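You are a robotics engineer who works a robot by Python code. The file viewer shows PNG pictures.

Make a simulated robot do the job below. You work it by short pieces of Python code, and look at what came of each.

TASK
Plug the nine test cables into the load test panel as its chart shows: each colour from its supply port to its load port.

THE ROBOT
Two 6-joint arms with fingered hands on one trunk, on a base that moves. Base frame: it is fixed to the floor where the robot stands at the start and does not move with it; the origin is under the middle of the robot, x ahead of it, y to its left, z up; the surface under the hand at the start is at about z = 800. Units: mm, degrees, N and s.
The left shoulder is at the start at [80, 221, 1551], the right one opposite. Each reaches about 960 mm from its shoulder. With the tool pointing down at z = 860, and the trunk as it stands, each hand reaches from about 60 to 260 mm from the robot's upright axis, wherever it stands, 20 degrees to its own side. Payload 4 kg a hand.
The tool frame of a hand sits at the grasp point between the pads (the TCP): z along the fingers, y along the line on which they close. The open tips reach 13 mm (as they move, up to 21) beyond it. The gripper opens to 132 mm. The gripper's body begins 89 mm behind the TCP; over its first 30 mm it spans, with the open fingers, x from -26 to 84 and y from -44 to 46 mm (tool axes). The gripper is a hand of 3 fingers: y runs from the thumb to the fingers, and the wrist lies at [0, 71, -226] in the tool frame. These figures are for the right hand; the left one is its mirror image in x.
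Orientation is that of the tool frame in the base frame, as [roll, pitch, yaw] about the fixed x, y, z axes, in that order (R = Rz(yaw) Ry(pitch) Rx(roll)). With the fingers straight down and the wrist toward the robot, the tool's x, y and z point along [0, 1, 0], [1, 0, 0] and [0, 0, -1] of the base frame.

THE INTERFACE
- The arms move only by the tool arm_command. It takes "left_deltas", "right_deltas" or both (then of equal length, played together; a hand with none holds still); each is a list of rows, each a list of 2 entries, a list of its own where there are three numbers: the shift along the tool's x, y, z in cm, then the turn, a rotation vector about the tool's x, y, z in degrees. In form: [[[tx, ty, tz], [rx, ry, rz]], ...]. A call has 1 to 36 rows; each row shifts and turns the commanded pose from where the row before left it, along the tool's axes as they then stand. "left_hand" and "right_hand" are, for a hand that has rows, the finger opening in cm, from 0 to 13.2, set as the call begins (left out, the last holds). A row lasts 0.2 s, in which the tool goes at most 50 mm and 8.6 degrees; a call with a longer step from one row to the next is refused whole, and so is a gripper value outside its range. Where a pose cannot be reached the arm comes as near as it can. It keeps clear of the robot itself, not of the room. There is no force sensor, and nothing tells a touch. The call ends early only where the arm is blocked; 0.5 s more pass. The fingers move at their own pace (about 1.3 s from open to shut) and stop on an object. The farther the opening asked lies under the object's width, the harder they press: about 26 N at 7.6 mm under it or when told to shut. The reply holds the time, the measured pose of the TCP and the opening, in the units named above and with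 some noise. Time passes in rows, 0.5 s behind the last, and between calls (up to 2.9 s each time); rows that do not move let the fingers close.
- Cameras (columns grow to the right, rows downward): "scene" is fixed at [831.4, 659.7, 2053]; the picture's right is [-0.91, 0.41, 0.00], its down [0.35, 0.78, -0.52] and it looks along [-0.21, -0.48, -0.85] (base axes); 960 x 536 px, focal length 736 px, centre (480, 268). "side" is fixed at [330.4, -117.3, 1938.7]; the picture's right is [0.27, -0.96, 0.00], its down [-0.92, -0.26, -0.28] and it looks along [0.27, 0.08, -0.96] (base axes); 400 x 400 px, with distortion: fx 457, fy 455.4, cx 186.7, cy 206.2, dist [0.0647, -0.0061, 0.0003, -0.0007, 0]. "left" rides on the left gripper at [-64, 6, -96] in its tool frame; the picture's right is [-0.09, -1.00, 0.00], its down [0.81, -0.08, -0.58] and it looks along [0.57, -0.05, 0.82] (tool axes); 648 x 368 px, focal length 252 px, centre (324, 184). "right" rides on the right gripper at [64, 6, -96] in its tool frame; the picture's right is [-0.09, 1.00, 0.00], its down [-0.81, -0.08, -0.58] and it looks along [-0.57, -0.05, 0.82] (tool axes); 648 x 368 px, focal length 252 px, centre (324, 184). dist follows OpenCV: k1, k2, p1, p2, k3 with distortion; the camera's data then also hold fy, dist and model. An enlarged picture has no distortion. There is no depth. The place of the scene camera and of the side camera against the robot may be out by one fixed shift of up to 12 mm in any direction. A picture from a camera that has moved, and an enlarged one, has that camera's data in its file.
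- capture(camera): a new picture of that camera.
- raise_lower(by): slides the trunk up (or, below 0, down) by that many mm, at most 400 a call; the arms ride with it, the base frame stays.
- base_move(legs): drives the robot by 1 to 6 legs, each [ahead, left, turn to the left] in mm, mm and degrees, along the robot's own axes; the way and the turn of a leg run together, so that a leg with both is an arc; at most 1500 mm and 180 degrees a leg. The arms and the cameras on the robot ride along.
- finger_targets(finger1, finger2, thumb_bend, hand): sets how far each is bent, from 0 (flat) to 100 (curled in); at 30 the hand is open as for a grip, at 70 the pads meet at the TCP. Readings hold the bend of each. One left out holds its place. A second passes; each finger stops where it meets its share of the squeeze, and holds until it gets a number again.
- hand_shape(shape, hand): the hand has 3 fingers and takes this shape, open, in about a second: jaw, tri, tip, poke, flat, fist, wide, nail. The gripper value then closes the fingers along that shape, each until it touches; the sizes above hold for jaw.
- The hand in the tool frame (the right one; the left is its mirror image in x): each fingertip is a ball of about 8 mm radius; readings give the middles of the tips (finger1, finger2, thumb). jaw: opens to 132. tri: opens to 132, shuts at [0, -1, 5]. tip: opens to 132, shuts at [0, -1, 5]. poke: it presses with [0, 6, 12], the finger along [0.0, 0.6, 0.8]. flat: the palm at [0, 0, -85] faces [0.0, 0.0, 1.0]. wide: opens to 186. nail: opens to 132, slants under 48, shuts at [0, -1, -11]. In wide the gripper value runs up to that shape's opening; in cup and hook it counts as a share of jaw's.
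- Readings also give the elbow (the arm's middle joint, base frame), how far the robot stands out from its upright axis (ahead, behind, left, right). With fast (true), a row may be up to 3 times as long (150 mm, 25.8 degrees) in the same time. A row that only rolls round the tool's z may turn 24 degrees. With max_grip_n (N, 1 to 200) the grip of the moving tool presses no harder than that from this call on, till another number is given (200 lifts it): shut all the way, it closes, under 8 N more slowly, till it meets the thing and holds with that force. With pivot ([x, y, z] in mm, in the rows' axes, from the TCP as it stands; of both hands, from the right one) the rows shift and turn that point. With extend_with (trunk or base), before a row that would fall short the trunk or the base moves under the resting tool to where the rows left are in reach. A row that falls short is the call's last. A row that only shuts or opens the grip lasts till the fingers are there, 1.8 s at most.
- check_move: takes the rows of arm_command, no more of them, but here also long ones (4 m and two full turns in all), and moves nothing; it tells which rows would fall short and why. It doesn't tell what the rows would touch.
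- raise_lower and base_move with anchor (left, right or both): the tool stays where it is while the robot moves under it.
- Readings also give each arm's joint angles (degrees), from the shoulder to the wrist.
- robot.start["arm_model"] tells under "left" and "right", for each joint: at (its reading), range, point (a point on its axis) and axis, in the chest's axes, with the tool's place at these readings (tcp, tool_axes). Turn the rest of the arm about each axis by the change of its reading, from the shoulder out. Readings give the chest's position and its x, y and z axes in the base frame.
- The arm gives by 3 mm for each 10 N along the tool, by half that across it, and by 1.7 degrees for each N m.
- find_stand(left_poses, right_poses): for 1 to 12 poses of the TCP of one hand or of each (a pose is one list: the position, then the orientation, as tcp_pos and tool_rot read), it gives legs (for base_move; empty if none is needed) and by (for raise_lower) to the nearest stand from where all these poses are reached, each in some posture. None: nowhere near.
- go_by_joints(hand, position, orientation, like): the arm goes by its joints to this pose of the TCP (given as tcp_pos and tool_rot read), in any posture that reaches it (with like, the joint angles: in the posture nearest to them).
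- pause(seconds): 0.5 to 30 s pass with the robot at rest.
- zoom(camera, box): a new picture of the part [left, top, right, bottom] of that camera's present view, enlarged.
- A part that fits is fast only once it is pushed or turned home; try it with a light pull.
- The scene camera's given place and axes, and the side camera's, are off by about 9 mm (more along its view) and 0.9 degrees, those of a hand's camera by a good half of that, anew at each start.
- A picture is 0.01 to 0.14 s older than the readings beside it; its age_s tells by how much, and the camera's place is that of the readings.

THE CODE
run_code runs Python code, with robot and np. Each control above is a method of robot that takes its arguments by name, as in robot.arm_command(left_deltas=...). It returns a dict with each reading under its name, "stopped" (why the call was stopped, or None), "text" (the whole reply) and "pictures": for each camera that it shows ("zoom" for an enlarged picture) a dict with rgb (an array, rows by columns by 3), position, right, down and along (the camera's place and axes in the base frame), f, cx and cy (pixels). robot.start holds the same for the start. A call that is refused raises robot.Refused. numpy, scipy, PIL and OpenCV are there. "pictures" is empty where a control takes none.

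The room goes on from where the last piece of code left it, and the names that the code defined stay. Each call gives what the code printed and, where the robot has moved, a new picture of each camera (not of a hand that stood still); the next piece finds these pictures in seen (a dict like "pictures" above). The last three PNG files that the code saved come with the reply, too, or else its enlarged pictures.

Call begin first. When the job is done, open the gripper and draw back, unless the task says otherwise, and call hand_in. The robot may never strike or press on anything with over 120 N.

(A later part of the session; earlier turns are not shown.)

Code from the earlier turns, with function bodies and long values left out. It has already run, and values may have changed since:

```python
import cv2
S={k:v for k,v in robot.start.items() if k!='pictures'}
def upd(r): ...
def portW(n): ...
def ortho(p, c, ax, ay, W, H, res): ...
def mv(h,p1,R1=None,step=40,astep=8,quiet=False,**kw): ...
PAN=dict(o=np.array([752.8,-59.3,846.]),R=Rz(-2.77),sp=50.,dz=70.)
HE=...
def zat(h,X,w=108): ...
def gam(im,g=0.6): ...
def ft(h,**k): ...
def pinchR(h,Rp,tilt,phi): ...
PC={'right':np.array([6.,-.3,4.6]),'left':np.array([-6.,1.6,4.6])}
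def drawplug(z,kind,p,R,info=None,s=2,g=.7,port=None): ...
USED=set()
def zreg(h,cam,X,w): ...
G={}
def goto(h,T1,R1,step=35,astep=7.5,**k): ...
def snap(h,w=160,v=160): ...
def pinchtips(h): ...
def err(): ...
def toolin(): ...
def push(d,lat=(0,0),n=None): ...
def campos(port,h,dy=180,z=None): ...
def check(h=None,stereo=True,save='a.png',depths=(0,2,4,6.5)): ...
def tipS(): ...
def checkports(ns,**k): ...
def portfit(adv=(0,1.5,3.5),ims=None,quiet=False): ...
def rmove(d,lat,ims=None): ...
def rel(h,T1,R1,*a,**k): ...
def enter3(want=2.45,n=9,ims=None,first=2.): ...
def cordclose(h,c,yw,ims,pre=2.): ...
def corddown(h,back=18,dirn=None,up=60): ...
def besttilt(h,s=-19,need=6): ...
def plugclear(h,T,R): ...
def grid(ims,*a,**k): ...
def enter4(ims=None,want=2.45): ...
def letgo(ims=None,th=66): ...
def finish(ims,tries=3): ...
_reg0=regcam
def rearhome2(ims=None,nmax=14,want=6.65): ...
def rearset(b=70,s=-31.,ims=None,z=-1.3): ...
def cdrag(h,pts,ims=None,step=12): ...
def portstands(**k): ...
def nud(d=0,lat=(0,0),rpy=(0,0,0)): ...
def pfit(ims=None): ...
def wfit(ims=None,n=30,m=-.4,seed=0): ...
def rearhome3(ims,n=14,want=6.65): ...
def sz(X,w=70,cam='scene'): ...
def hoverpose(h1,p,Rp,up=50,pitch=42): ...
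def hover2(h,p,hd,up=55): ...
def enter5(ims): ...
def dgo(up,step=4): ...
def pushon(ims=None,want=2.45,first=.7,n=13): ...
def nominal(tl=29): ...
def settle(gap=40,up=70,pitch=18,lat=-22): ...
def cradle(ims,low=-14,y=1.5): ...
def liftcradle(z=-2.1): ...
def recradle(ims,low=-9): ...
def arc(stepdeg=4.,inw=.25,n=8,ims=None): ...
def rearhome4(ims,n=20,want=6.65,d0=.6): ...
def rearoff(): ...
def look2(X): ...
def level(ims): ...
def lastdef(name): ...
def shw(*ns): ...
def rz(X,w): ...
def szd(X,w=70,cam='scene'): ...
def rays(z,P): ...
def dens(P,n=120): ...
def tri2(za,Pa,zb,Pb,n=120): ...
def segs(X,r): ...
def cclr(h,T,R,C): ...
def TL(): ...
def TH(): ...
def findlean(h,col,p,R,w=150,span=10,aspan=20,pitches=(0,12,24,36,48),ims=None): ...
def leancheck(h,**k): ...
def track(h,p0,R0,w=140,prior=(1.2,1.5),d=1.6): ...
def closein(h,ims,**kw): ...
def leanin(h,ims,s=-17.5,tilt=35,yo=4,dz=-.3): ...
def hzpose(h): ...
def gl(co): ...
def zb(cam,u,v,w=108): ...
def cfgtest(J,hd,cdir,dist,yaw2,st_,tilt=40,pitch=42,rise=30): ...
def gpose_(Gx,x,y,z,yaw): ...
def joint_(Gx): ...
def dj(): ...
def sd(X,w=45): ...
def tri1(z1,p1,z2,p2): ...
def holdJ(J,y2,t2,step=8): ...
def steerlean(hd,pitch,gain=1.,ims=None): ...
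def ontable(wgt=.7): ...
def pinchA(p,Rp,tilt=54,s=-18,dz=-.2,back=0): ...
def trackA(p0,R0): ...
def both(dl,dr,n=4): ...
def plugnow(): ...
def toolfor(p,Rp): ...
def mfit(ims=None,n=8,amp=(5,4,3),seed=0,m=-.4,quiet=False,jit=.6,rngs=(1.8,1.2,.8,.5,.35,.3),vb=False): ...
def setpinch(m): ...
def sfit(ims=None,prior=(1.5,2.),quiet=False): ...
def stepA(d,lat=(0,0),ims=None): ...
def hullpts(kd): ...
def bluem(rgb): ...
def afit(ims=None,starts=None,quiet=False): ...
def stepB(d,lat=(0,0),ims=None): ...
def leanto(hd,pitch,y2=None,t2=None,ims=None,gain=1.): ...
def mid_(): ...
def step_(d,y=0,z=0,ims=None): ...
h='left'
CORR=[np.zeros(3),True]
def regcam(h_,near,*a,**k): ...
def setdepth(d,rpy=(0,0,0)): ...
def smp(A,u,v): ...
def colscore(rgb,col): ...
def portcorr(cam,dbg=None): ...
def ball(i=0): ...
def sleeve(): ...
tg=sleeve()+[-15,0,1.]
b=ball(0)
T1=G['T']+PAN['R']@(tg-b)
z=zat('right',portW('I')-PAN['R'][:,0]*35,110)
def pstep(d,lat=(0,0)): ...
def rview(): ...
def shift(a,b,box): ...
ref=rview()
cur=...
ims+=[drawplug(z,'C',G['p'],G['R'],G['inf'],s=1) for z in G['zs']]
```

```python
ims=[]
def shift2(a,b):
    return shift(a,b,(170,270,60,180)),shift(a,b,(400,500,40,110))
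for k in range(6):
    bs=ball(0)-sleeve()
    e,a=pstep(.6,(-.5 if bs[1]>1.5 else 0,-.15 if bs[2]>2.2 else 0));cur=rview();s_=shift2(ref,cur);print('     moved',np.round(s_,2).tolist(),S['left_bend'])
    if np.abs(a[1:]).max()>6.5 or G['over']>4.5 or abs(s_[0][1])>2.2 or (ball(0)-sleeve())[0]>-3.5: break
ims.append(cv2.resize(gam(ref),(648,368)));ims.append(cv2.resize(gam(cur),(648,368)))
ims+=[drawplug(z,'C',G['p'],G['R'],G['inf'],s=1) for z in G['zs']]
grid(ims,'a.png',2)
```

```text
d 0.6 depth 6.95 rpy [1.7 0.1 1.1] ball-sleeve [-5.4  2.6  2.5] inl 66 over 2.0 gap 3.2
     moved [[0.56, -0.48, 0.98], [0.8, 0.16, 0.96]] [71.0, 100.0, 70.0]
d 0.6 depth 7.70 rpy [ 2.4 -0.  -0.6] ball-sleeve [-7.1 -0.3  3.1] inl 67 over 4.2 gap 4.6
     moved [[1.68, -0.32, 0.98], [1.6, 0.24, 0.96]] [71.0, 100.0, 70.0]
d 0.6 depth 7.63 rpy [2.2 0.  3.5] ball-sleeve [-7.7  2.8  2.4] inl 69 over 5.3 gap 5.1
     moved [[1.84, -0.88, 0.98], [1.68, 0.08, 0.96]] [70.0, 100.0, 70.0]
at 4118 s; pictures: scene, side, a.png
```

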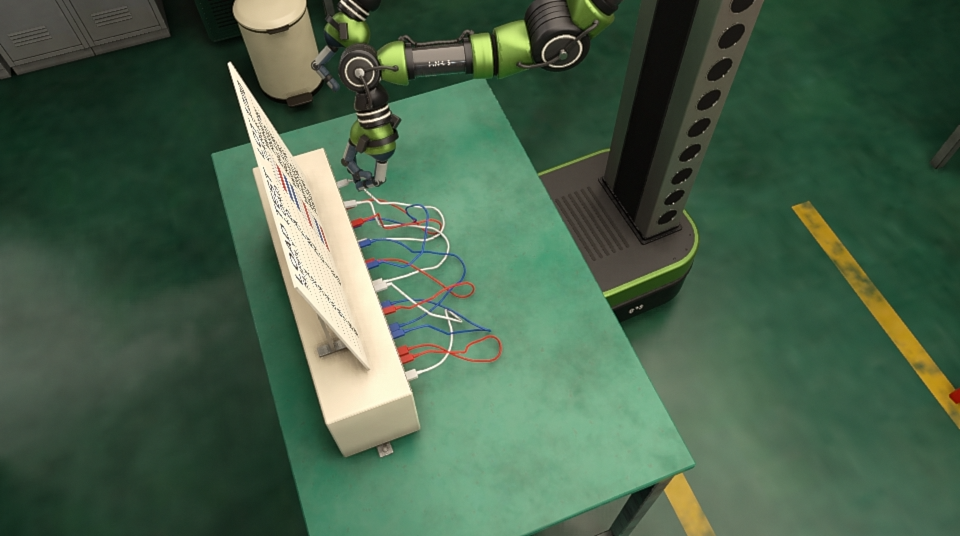

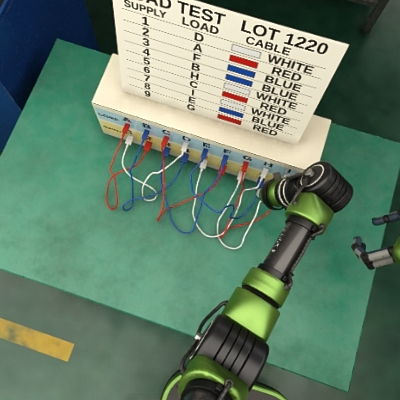

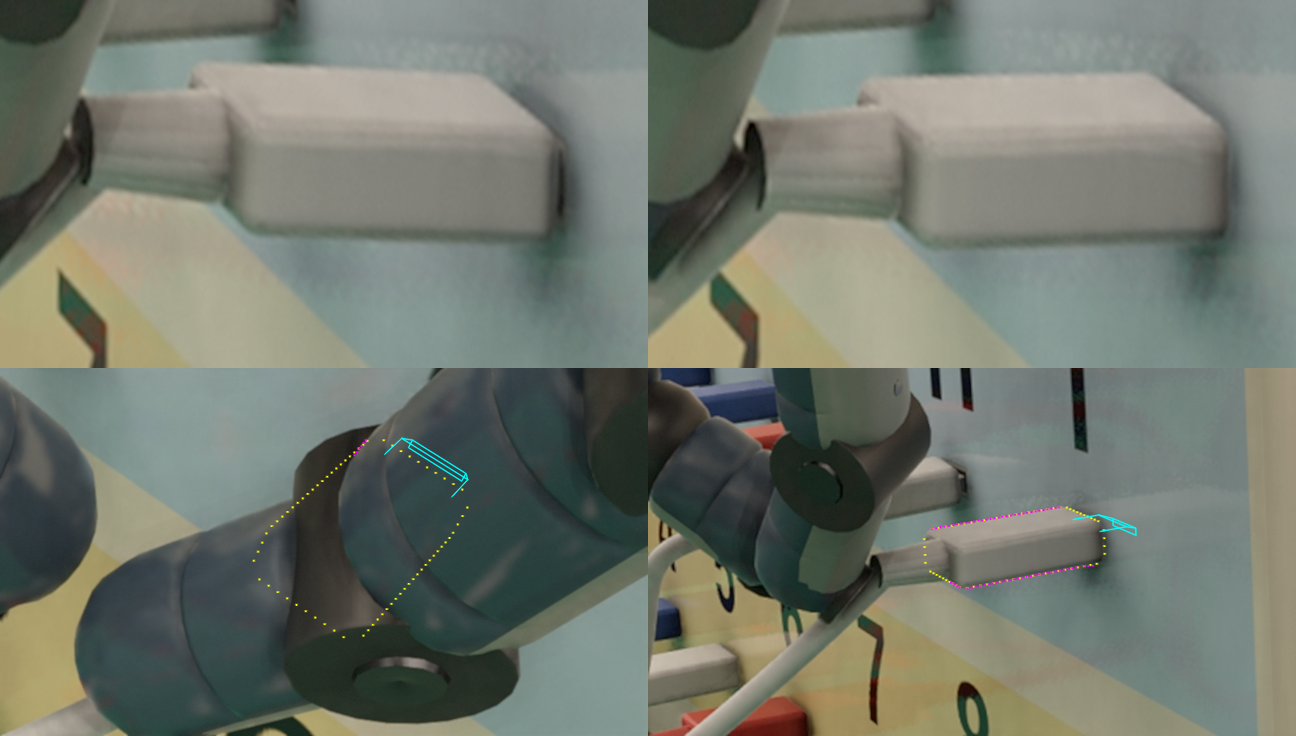

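```python
ims=[]
push(-9,(0,1),n=4);push(-6,(0,22),n=3)
USED.add('I')
ft(h,finger1=63,thumb_bend=63)
push(8,(-8,14),n=3)
CORR[1]=False
checkports('IH')
for k in('left','right'): _reg0(k,portW('H'),verbose=True)
```

```text
port I free fit 128 126 0.032 tip rel. port (in,left,up) [ 7.46  0.19 -0.56] rpy [ 2.58 -0.4  -0.22]
 port H free fit 86 82 0.031 tip rel. port (in,left,up) [ 5.95 -1.79  0.02] rpy [ 1.22 -4.03 -4.18]
  reg left 9' [ 0.2   0.75  0.3   0.03 -0.02  0.02] res 0.9
  no marks seen by right
at 4122 s; pictures: scene, left, side, a.png
```

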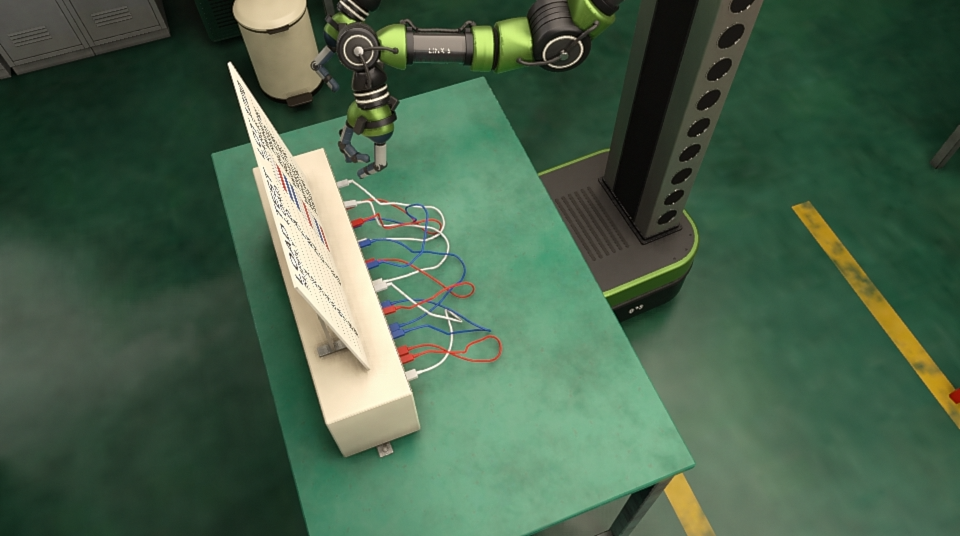

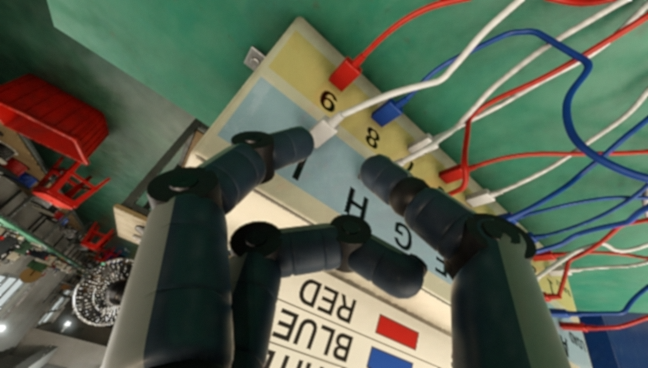

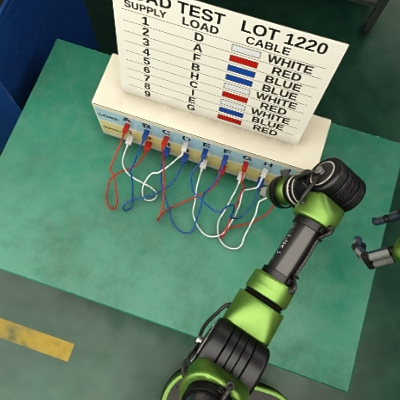

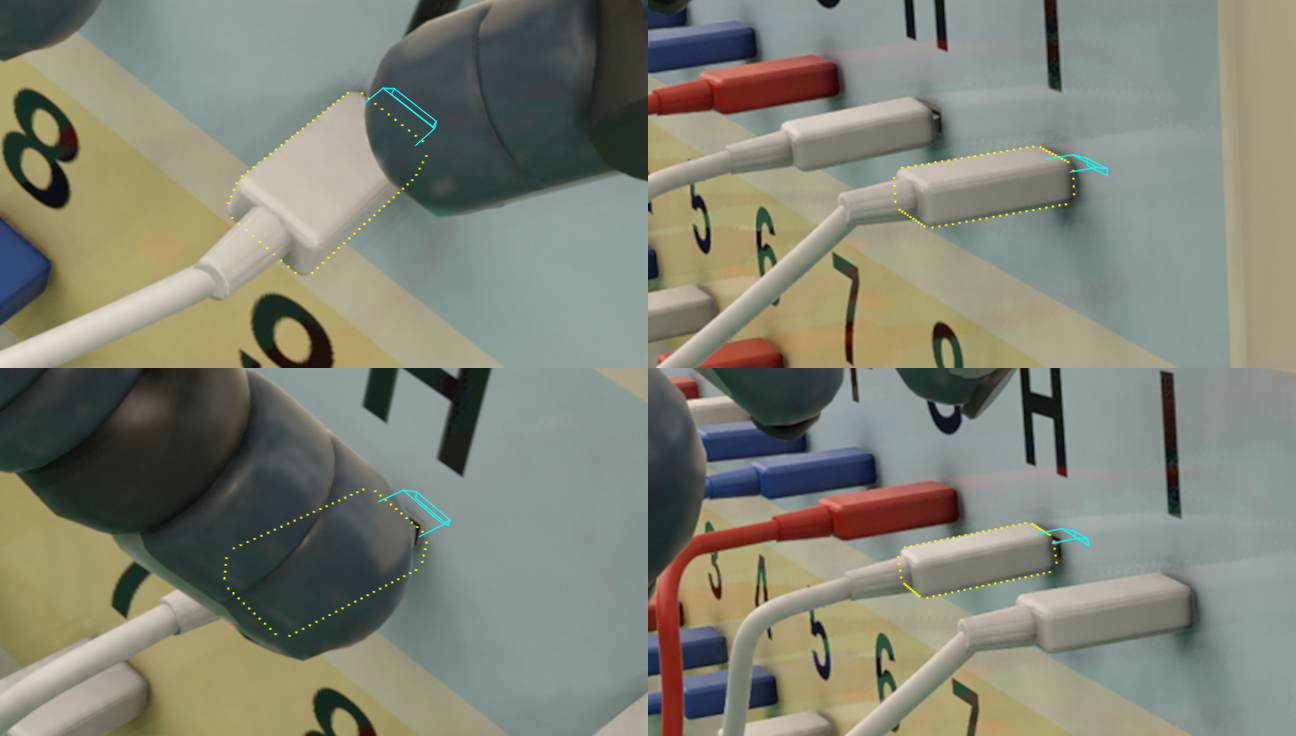

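```python
ims=[]
G.update(port='H',col='white',kind='C');port='H'
goto(*campos('H','left'))
Rr=pinchR(h,PAN['R'],25,34)
T1=portW('H')+PAN['R']@[-34,0,30]-Rr@PC[h]
print(plugclear(h,T1-[0,0,31],Rr))
mv(h,T1,Rr,step=10,quiet=True);ft(h,finger1=64,thumb_bend=64)
for k in('left','right'): _reg0(k,portW('H'),verbose=True)
ims+=check(depths=(0,1.5,3),save=None);print(mid_())
grid(ims,'a.png',2)
```

```text
[(4, 'H', 0, 24.0), (12, 'G', 11, 48.0)]
  reg left 8' [-0.13 -0.09 -0.12 -0.01  0.01 -0.  ] res 0.2
  reg right H'I'9' [-0.17  0.05 -0.79  0.01  0.02  0.04] res 1.0
 port H free fit 152 150 0.045 tip rel. port (in,left,up) [ 6.09 -0.3   0.14] rpy [ 1.4  -4.29 -5.94]
[-34.4    0.25  30.73]
at 4127 s; pictures: scene, right, left, side, a.png
```

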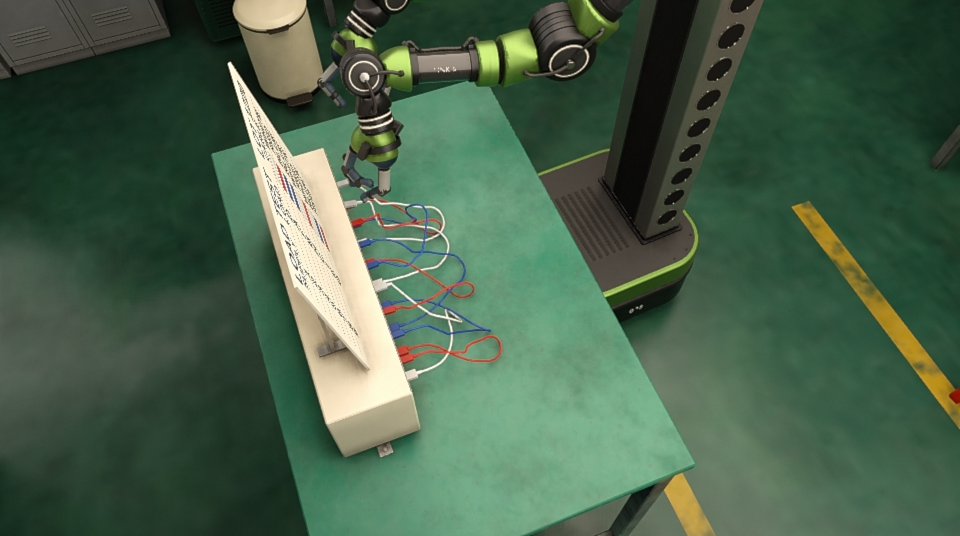

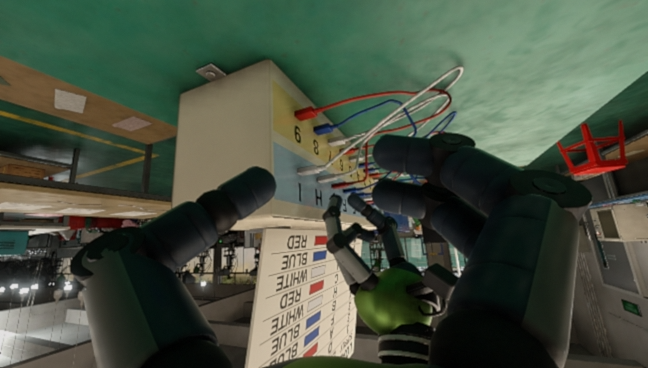

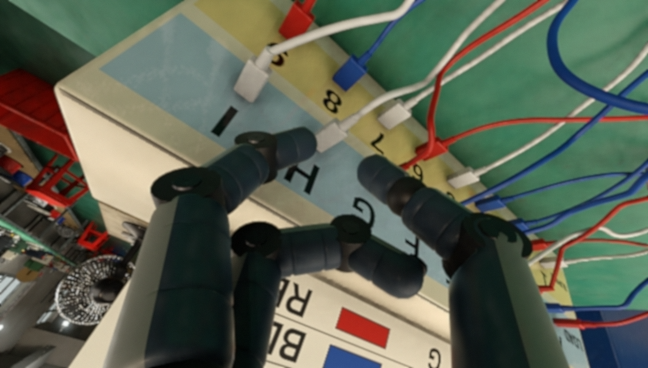

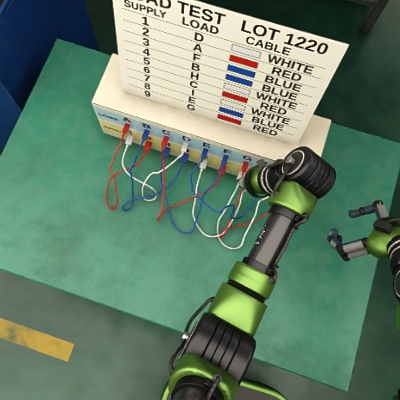

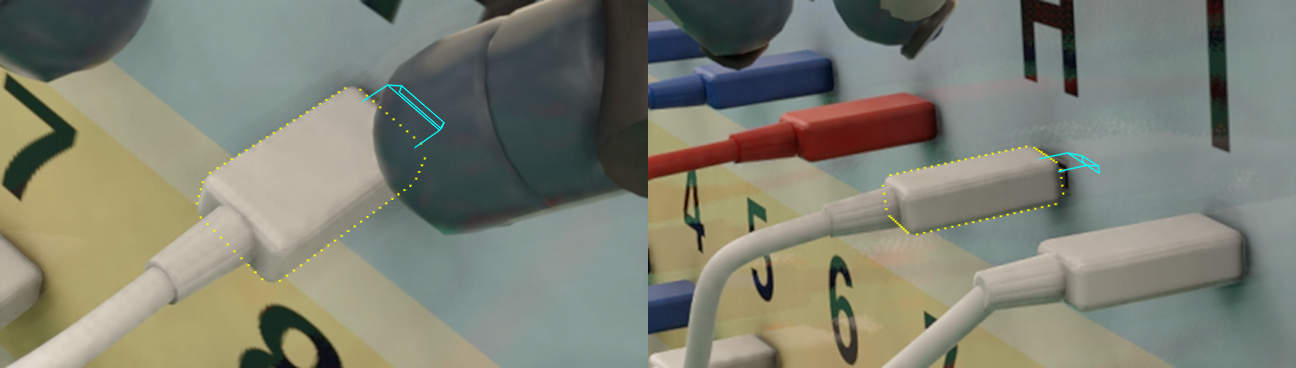

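```python
ims=[]
ft(h,finger1=65,thumb_bend=65)
portfit(adv=(0,));t=tipS().mean(0)
rel(h,G['T']+G['R']@(np.array([-31.,0.,-1.2])-t),G['RT'],step=5.)
portfit(adv=(0,));t=tipS().mean(0);print(mid_(),t)
if np.abs(t-[-31,0,-1.2]).max()>.7:
    rel(h,G['T']+G['R']@(np.array([-31.,0.,-1.2])-t),G['RT'],step=1.);portfit(adv=(0,));print(mid_(),tipS().mean(0))
ft(h,finger1=70,thumb_bend=70);upd(robot.pause(seconds=.5))
portfit(adv=(0,),ims=ims);print(mid_(),S['left_grip_width'],S['left_bend'])
grid(ims,'a.png',2)
```

```text
inl 142 tip [ 6.1  -0.31  0.16] rpy [ 1.4 -4.3 -5.9] tips [[-25.8, -19.7, 34.2], [-38.1, 13.3, 32.5]]
 inl 85 tip [ 5.84  0.58 -0.19] rpy [ 1.5 -3.5 -5.4] tips [[-24.7, -15.5, -1.1], [-36.6, 17.6, -3.1]]
[-30.81   5.12  -4.52] [-30.61   1.02  -2.1 ]
 inl 96 tip [ 5.59 -1.23  0.51] rpy [ 0.4 -4.6 -6.2] tips [[-24.9, -15.9, -1.2], [-37.3, 17.1, -2.2]]
[-31.49   3.38  -4.23] [-31.12   0.58  -1.7 ]
 inl 85 tip [ 6.24 -0.1  -0.05] rpy [-0.4  1.2 -4. ] tips [[-30.1, -10.8, -2.3], [-29.8, 9.6, -2.7]]
[-30.2    1.86  -1.78] 4.9 [70.0, 100.0, 70.0]
at 4132 s; pictures: scene, left, side, a.png
```

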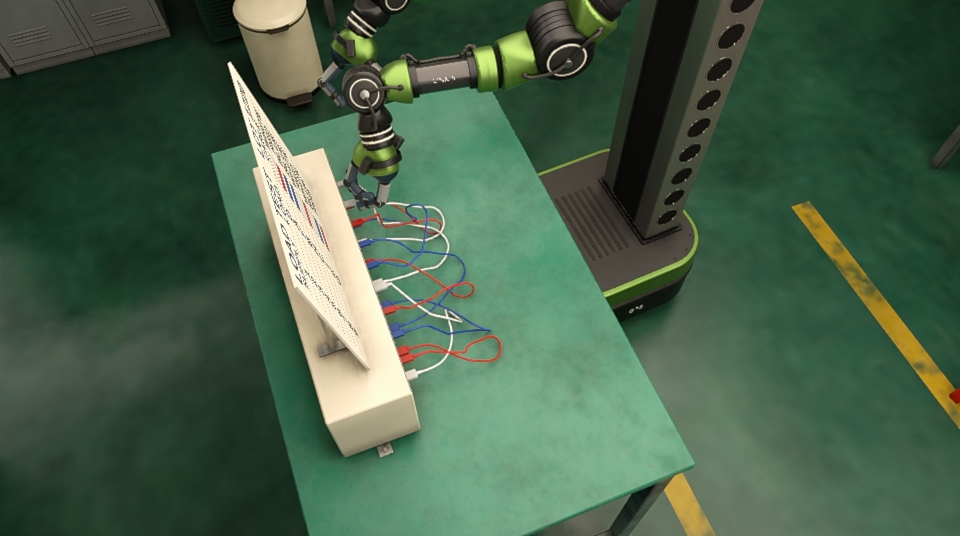

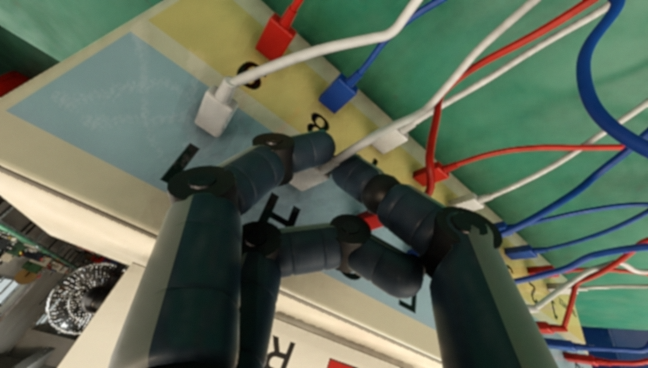

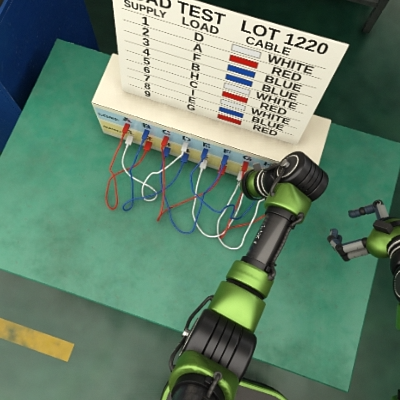

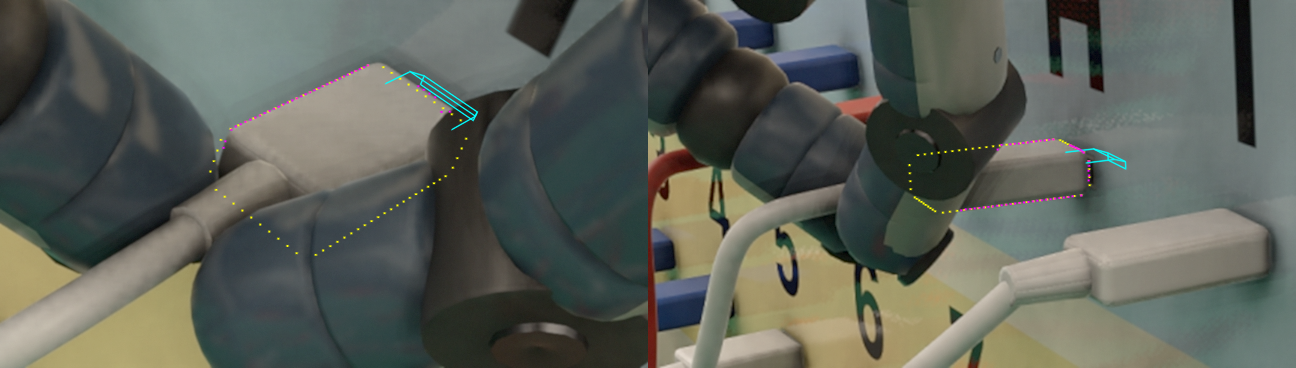

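```python
ims=[]
G['t0']=toolin();G['cum']=0;G['lat']=np.zeros(2);G['over']=0
ref=rview()
e,a=rmove(.3,(-1.2,0));e,a=rmove(.4,(-1.,0))
for k in range(8):
    t=tipS().mean(0)
    if np.abs(a[1:]).max()>6 or t[2]<-3.6 or t[2]>1.3 or abs(t[1])>3 or G['over']>4.5 or t[0]>-26.5 or (e[0]>6.8 and G['over']>3.) or S['left_grip_width']>8.5: break
    e,a=rmove(.55,(np.clip(a[2]*.12,-.4,.4)*(abs(a[2])>1.5),0));print('     moved',shift(ref,rview(),(400,500,40,110)))
ims+=[drawplug(z,'C',G['p'],G['R'],G['inf'],s=1) for z in G['zs']]
grid(ims,'a.png',2)
```

```text
d 0.3 lat [-1.2  0. ] depth 6.43 rpy [-0.3  1.5 -2.3] tips [-30.8  -0.7  -2.4] inl 78 over 1.0 gap 5.0
d 0.4 lat [-1.  0.] depth 7.69 rpy [ 0.3 -1.1 -7.3] tips [-33.7   0.3  -3.6] inl 68 over -0.6 gap 5.7
at 4134 s; pictures: scene, side, a.png
```

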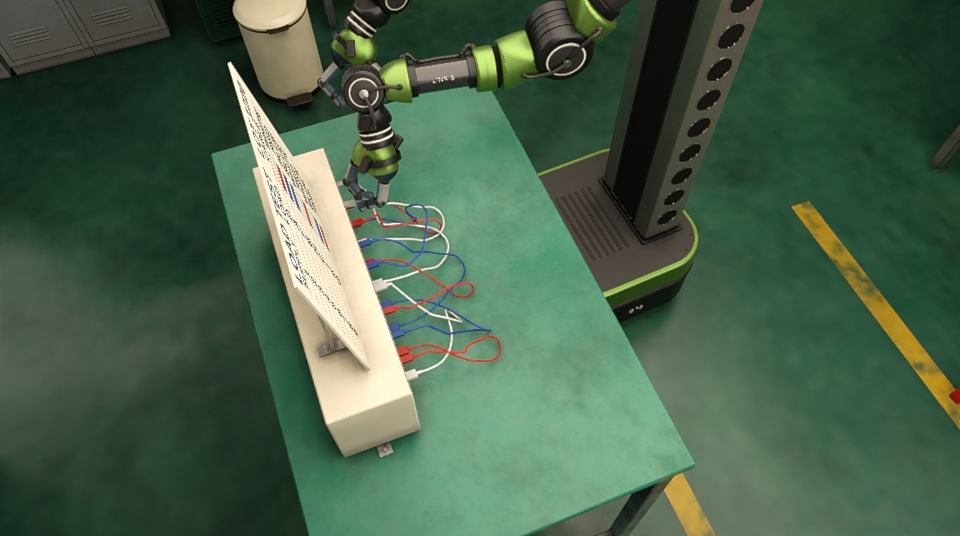

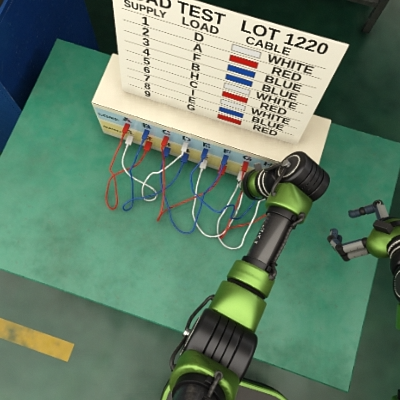

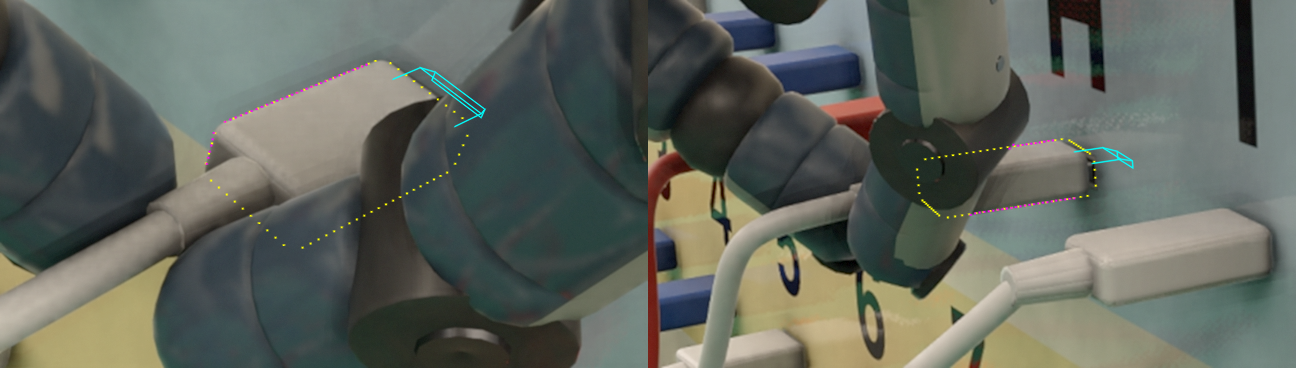

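```python
ims=[]
push(-1.,(0,0),n=2)
ft(h,finger1=65,thumb_bend=65)
setdepth(6.,(0,0,-4));portfit(adv=(0,));t=tipS().mean(0);print(mid_(),t)
rel(h,G['T']+PAN['R']@(np.array([-31.8,0.6,-.6])-mid_()),G['RT'],step=1.)
portfit(adv=(0,),ims=ims);t=tipS().mean(0);print(mid_(),t)
ft(h,finger1=70,thumb_bend=70);upd(robot.pause(seconds=.5))
portfit(adv=(0,),ims=ims);print(mid_(),S['left_grip_width'],S['left_bend'])
grid(ims,'a.png',2)
```

```text
inl 88 tip [ 6.69 -0.01 -0.26] rpy [-1.   2.1 -3.4] tips [[-25.5, -18.7, -2.6], [-36.6, 16.3, -4.8]]
[-30.99   0.98  -2.55] [-31.06  -1.2   -3.7 ]
 inl 113 tip [ 6.   -0.42 -0.19] rpy [-2.2  2.  -3.5] tips [[-27.0, -18.0, -1.3], [-37.4, 16.1, -3.6]]
[-32.72   0.91  -1.27] [-32.17  -0.96  -2.45]
 inl 97 tip [ 5.9  -0.36  0.05] rpy [-0.4  1.7 -1.4] tips [[-30.4, -11.4, -3.2], [-32.7, 10.1, -2.8]]
[-32.22  -0.12  -1.85] 6.3 [70.0, 100.0, 70.0]
at 4139 s; pictures: scene, side, a.png
```

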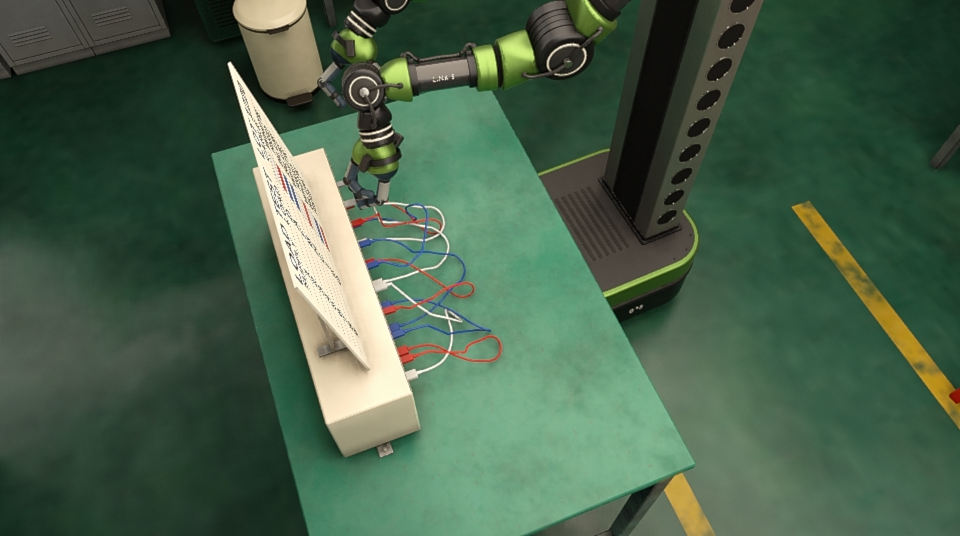

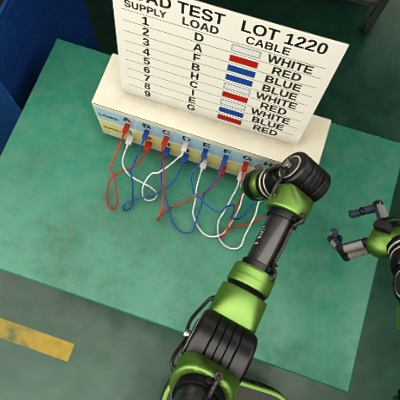

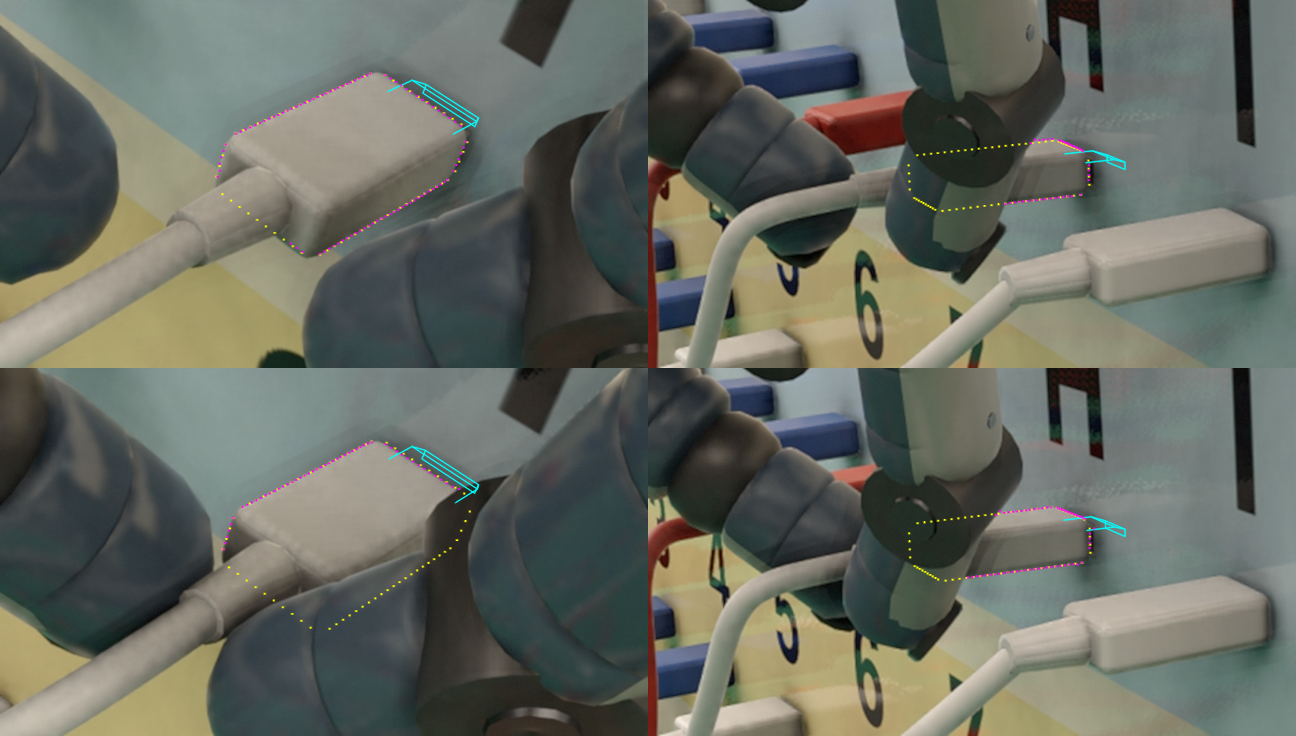

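```python
ims=[]
rel(h,G['T']+PAN['R']@[0,0.3,2.4],G['RT'],step=1.);portfit(adv=(0,));print(mid_())
G['t0']=toolin();G['cum']=0;G['lat']=np.zeros(2);G['over']=0
ref=rview();e,a=err()
for k in range(12):
    t=tipS().mean(0)
    if np.abs(a[1:]).max()>6 or t[2]<-3.6 or t[2]>1.5 or abs(t[1])>3 or G['over']>4.5 or t[0]>-26.5 or (e[0]>6.8 and G['over']>3.) or S['left_grip_width']>8.5: break
    e,a=rmove(.8 if G['over']<1.5 else .55,(np.clip(a[2]*.1,-.3,.3)*(abs(a[2])>2),-.25 if t[2]>0 else (.25 if t[2]<-1.8 and a[1]<2.2 else 0)));print('     moved',np.round(shift(ref,rview(),(400,500,40,110)),2))
ims+=[drawplug(z,'C',G['p'],G['R'],G['inf'],s=1) for z in G['zs']]
grid(ims,'a.png',2)
```

```text
inl 90 tip [ 6.09 -0.39 -0.04] rpy [-0.1  4.3 -3.5] tips [[-31.1, -10.9, -1.1], [-32.5, 10.3, -1.8]]
[-32.14   1.66   1.35]
d 0.8 lat [-0.3  0. ] depth 7.04 rpy [-0.   4.5 -0.7] tips [-31.4   0.5  -1.5] inl 78 over -0.5 gap 5.3
     moved [ 0.16 -0.08  0.99]
d 0.8 lat [-0.  0.] depth 7.01 rpy [ 0.   4.4 -1.1] tips [-31.3   0.5  -1.5] inl 77 over 0.3 gap 5.3
     moved [ 0.08 -0.08  0.99]
d 0.8 lat [-0.  0.] depth 6.39 rpy [-0.1  4.6 -1.5] tips [-29.8  -0.1  -2.9] inl 76 over 0.4 gap 6.5
     moved [0.   0.   0.99]
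d 0.8 lat [-0.  0.] depth 6.22 rpy [-2.1 -0.2 -0.7] tips [-28.5  -0.7   1.2] inl 98 over 0.9 gap 7.8
     moved [ 0.32 -0.72  0.97]
d 0.8 lat [-0.  -0.2] depth 5.88 rpy [ 0.9  1.1 -2. ] tips [-28.8   0.1   0. ] inl 80 over 1.5 gap 7.5
     moved [ 0.32 -0.48  0.97]
d 0.8 lat [-0.  -0.2] depth 5.83 rpy [ 0.7 -1.6 -3.4] tips [-28.   -0.7   0.3] inl 84 over 2.3 gap 7.5
     moved [ 0.24 -0.8   0.96]
d 0.6 lat [-0.3 -0.2] depth 6.25 rpy [ 1.5 -2.5 -4.8] tips [-29.1  -0.5   1.9] inl 81 over 2.0 gap 6.1
     moved [ 0.32 -0.96  0.94]
at 4148 s; pictures: scene, left, side, a.png
```

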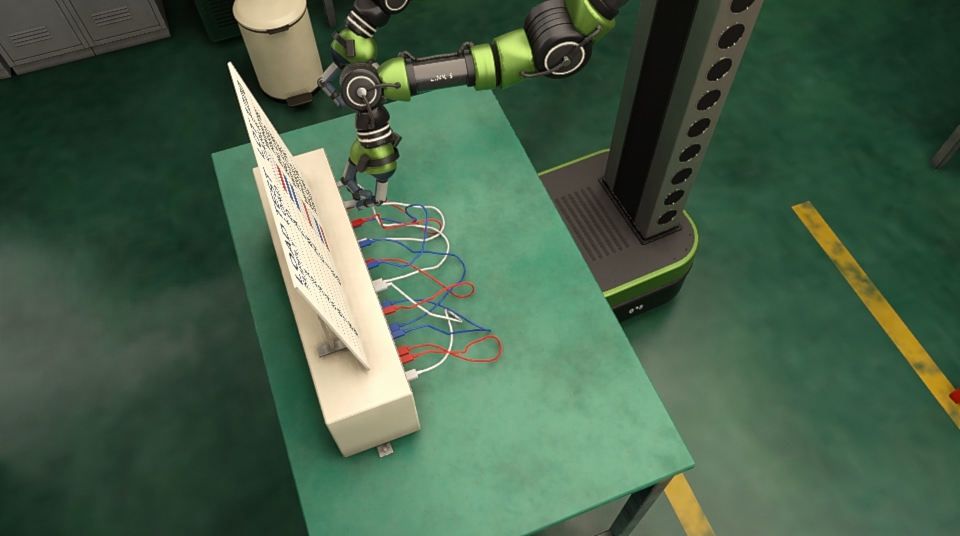

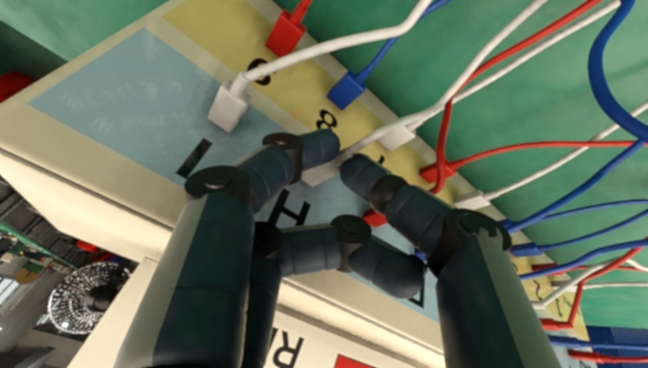

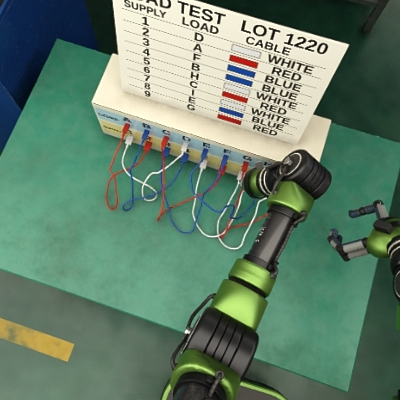

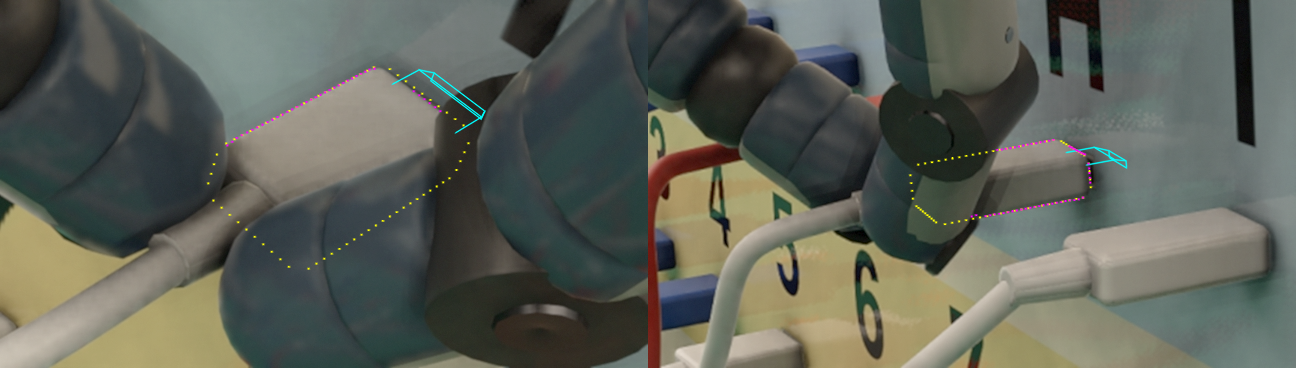

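```python
ims=[]
push(-2.5,(0,0),n=2)
ft(h,finger1=65,thumb_bend=65)
push(-2,(0,14),n=3);push(-2,(0,12),n=2)
ims+=check(depths=(0,1.5,3),save=None)
ft(h,finger1=70,thumb_bend=70)
p_,R_=G['p'].copy(),G['R'].copy()
cam=regcam('left',portW('H'),verbose=False);G['RT']=cam[1]@HE[h][1].T;G['T']=cam[0]-G['RT']@HE[h][0]
tg=sleeve()+[-15.5,-.5,1.5];print(sleeve(),ball(0))
b=ball(0);rel(h,G['T']+PAN['R']@[tg[0]-b[0],tg[1]-b[1],0],G['RT'],step=5);portfit(adv=(0,));print(ball(0),ball(1))
b=ball(0);T1=G['T']+PAN['R']@(tg-b+[0,0,5]);print(plugclear(h,T1,G['RT']))
rel(h,T1,G['RT'],step=3);portfit(adv=(0,));print(ball(0),ball(1),sleeve())
z=zat('right',portW('H')-PAN['R'][:,0]*35,110);ims.append(np.ascontiguousarray(gam(z['rgb'])[::-1,::-1]));ims.append(np.ascontiguousarray(snap('left',240,160)))
grid(ims,'a.png',2)
```

```text
port H free fit 133 111 0.028 tip rel. port (in,left,up) [ 6.49 -0.32  0.16] rpy [ 2.85 -2.16 -1.62]
[-35.96   0.88  -1.44] [-33.57  -9.68  25.64]
 inl 83 tip [ 6.62 -0.21  0.13] rpy [ 2.9 -2.3 -1.9] tips [[-49.7, 0.3, 28.0], [-50.6, 20.2, 27.2]]
[-50.64   0.56  25.83] [-50.93  20.53  26.03]
[(1, 'H', 0, 44.0), (11, 'G', 10, 56.0)]
 inl 81 tip [ 6.36 -0.18  0.16] rpy [ 2.8 -1.9 -0.5] tips [[-52.8, 1.9, 7.6], [-53.3, 21.9, 6.9]]
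[-53.17   1.85   5.93] [-53.48  21.82   6.14] [-36.11   0.18  -1.21]
at 4156 s; pictures: scene, left, side, a.png
```

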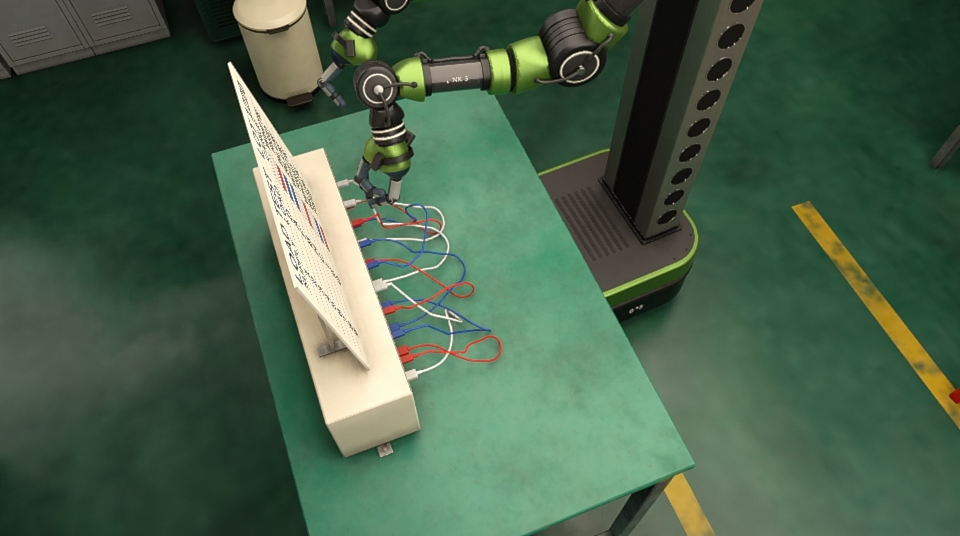

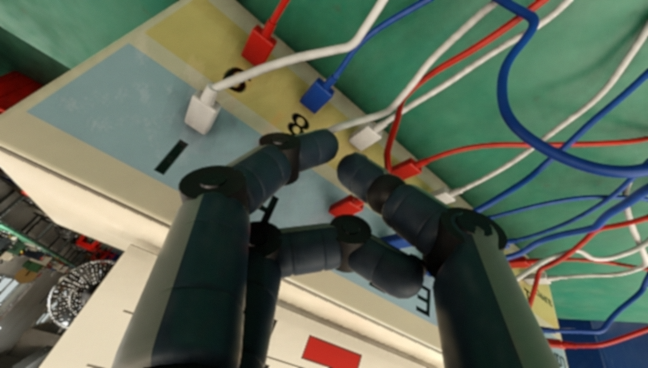

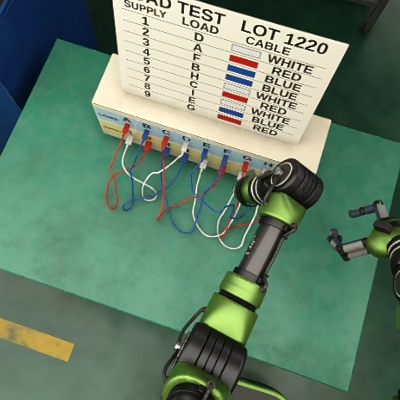

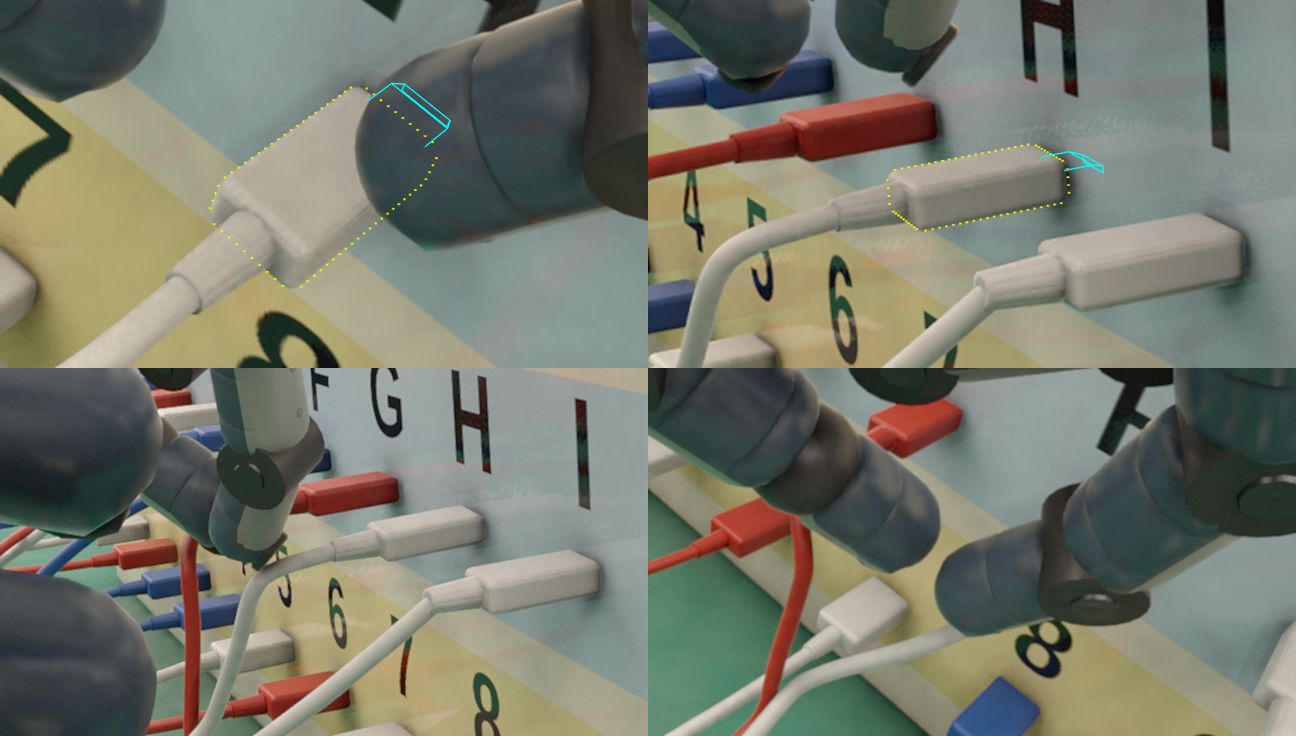

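```python
ims=[]
G['t0']=toolin();G['cum']=0;G['lat']=np.zeros(2);G['over']=0
ref=rview()
e,a=pstep(1,(-1.2,-3));e,a=pstep(3,(-.5,-2.5))
z=zat('right',portW('H')-PAN['R'][:,0]*35,110);ims.append(np.ascontiguousarray(gam(z['rgb'])[::-1,::-1]))
if np.abs(a[1:]).max()<5: e,a=pstep(3,(0,-.5))
print(shift2(ref,rview()))
z=zat('right',portW('H')-PAN['R'][:,0]*35,110);ims.append(np.ascontiguousarray(gam(z['rgb'])[::-1,::-1]));ims.append(np.ascontiguousarray(snap('left',240,160)))
ims.append(drawplug(G['zs'][1],'C',G['p'],G['R'],G['inf'],s=1))
grid(ims,'a.png',2)
```

```text
d 1.0 depth 6.38 rpy [ 2.8 -1.9 -0.5] ball-sleeve [-14.9  -1.6   4.8] inl 88 over -1.2 gap 5.1
d 3.0 depth 7.02 rpy [ 3.2 -2.7 -2.1] ball-sleeve [-13.7  -2.1   3.2] inl 82 over -1.1 gap 4.3
d 3.0 depth 6.60 rpy [ 2.9 -2.7 -1.6] ball-sleeve [-11.3  -1.1   3.5] inl 77 over -0.8 gap 3.5
((0.08, -0.16, 0.98), (0.08, -0.08, 1.0))
at 4159 s; pictures: scene, left, side, a.png
```

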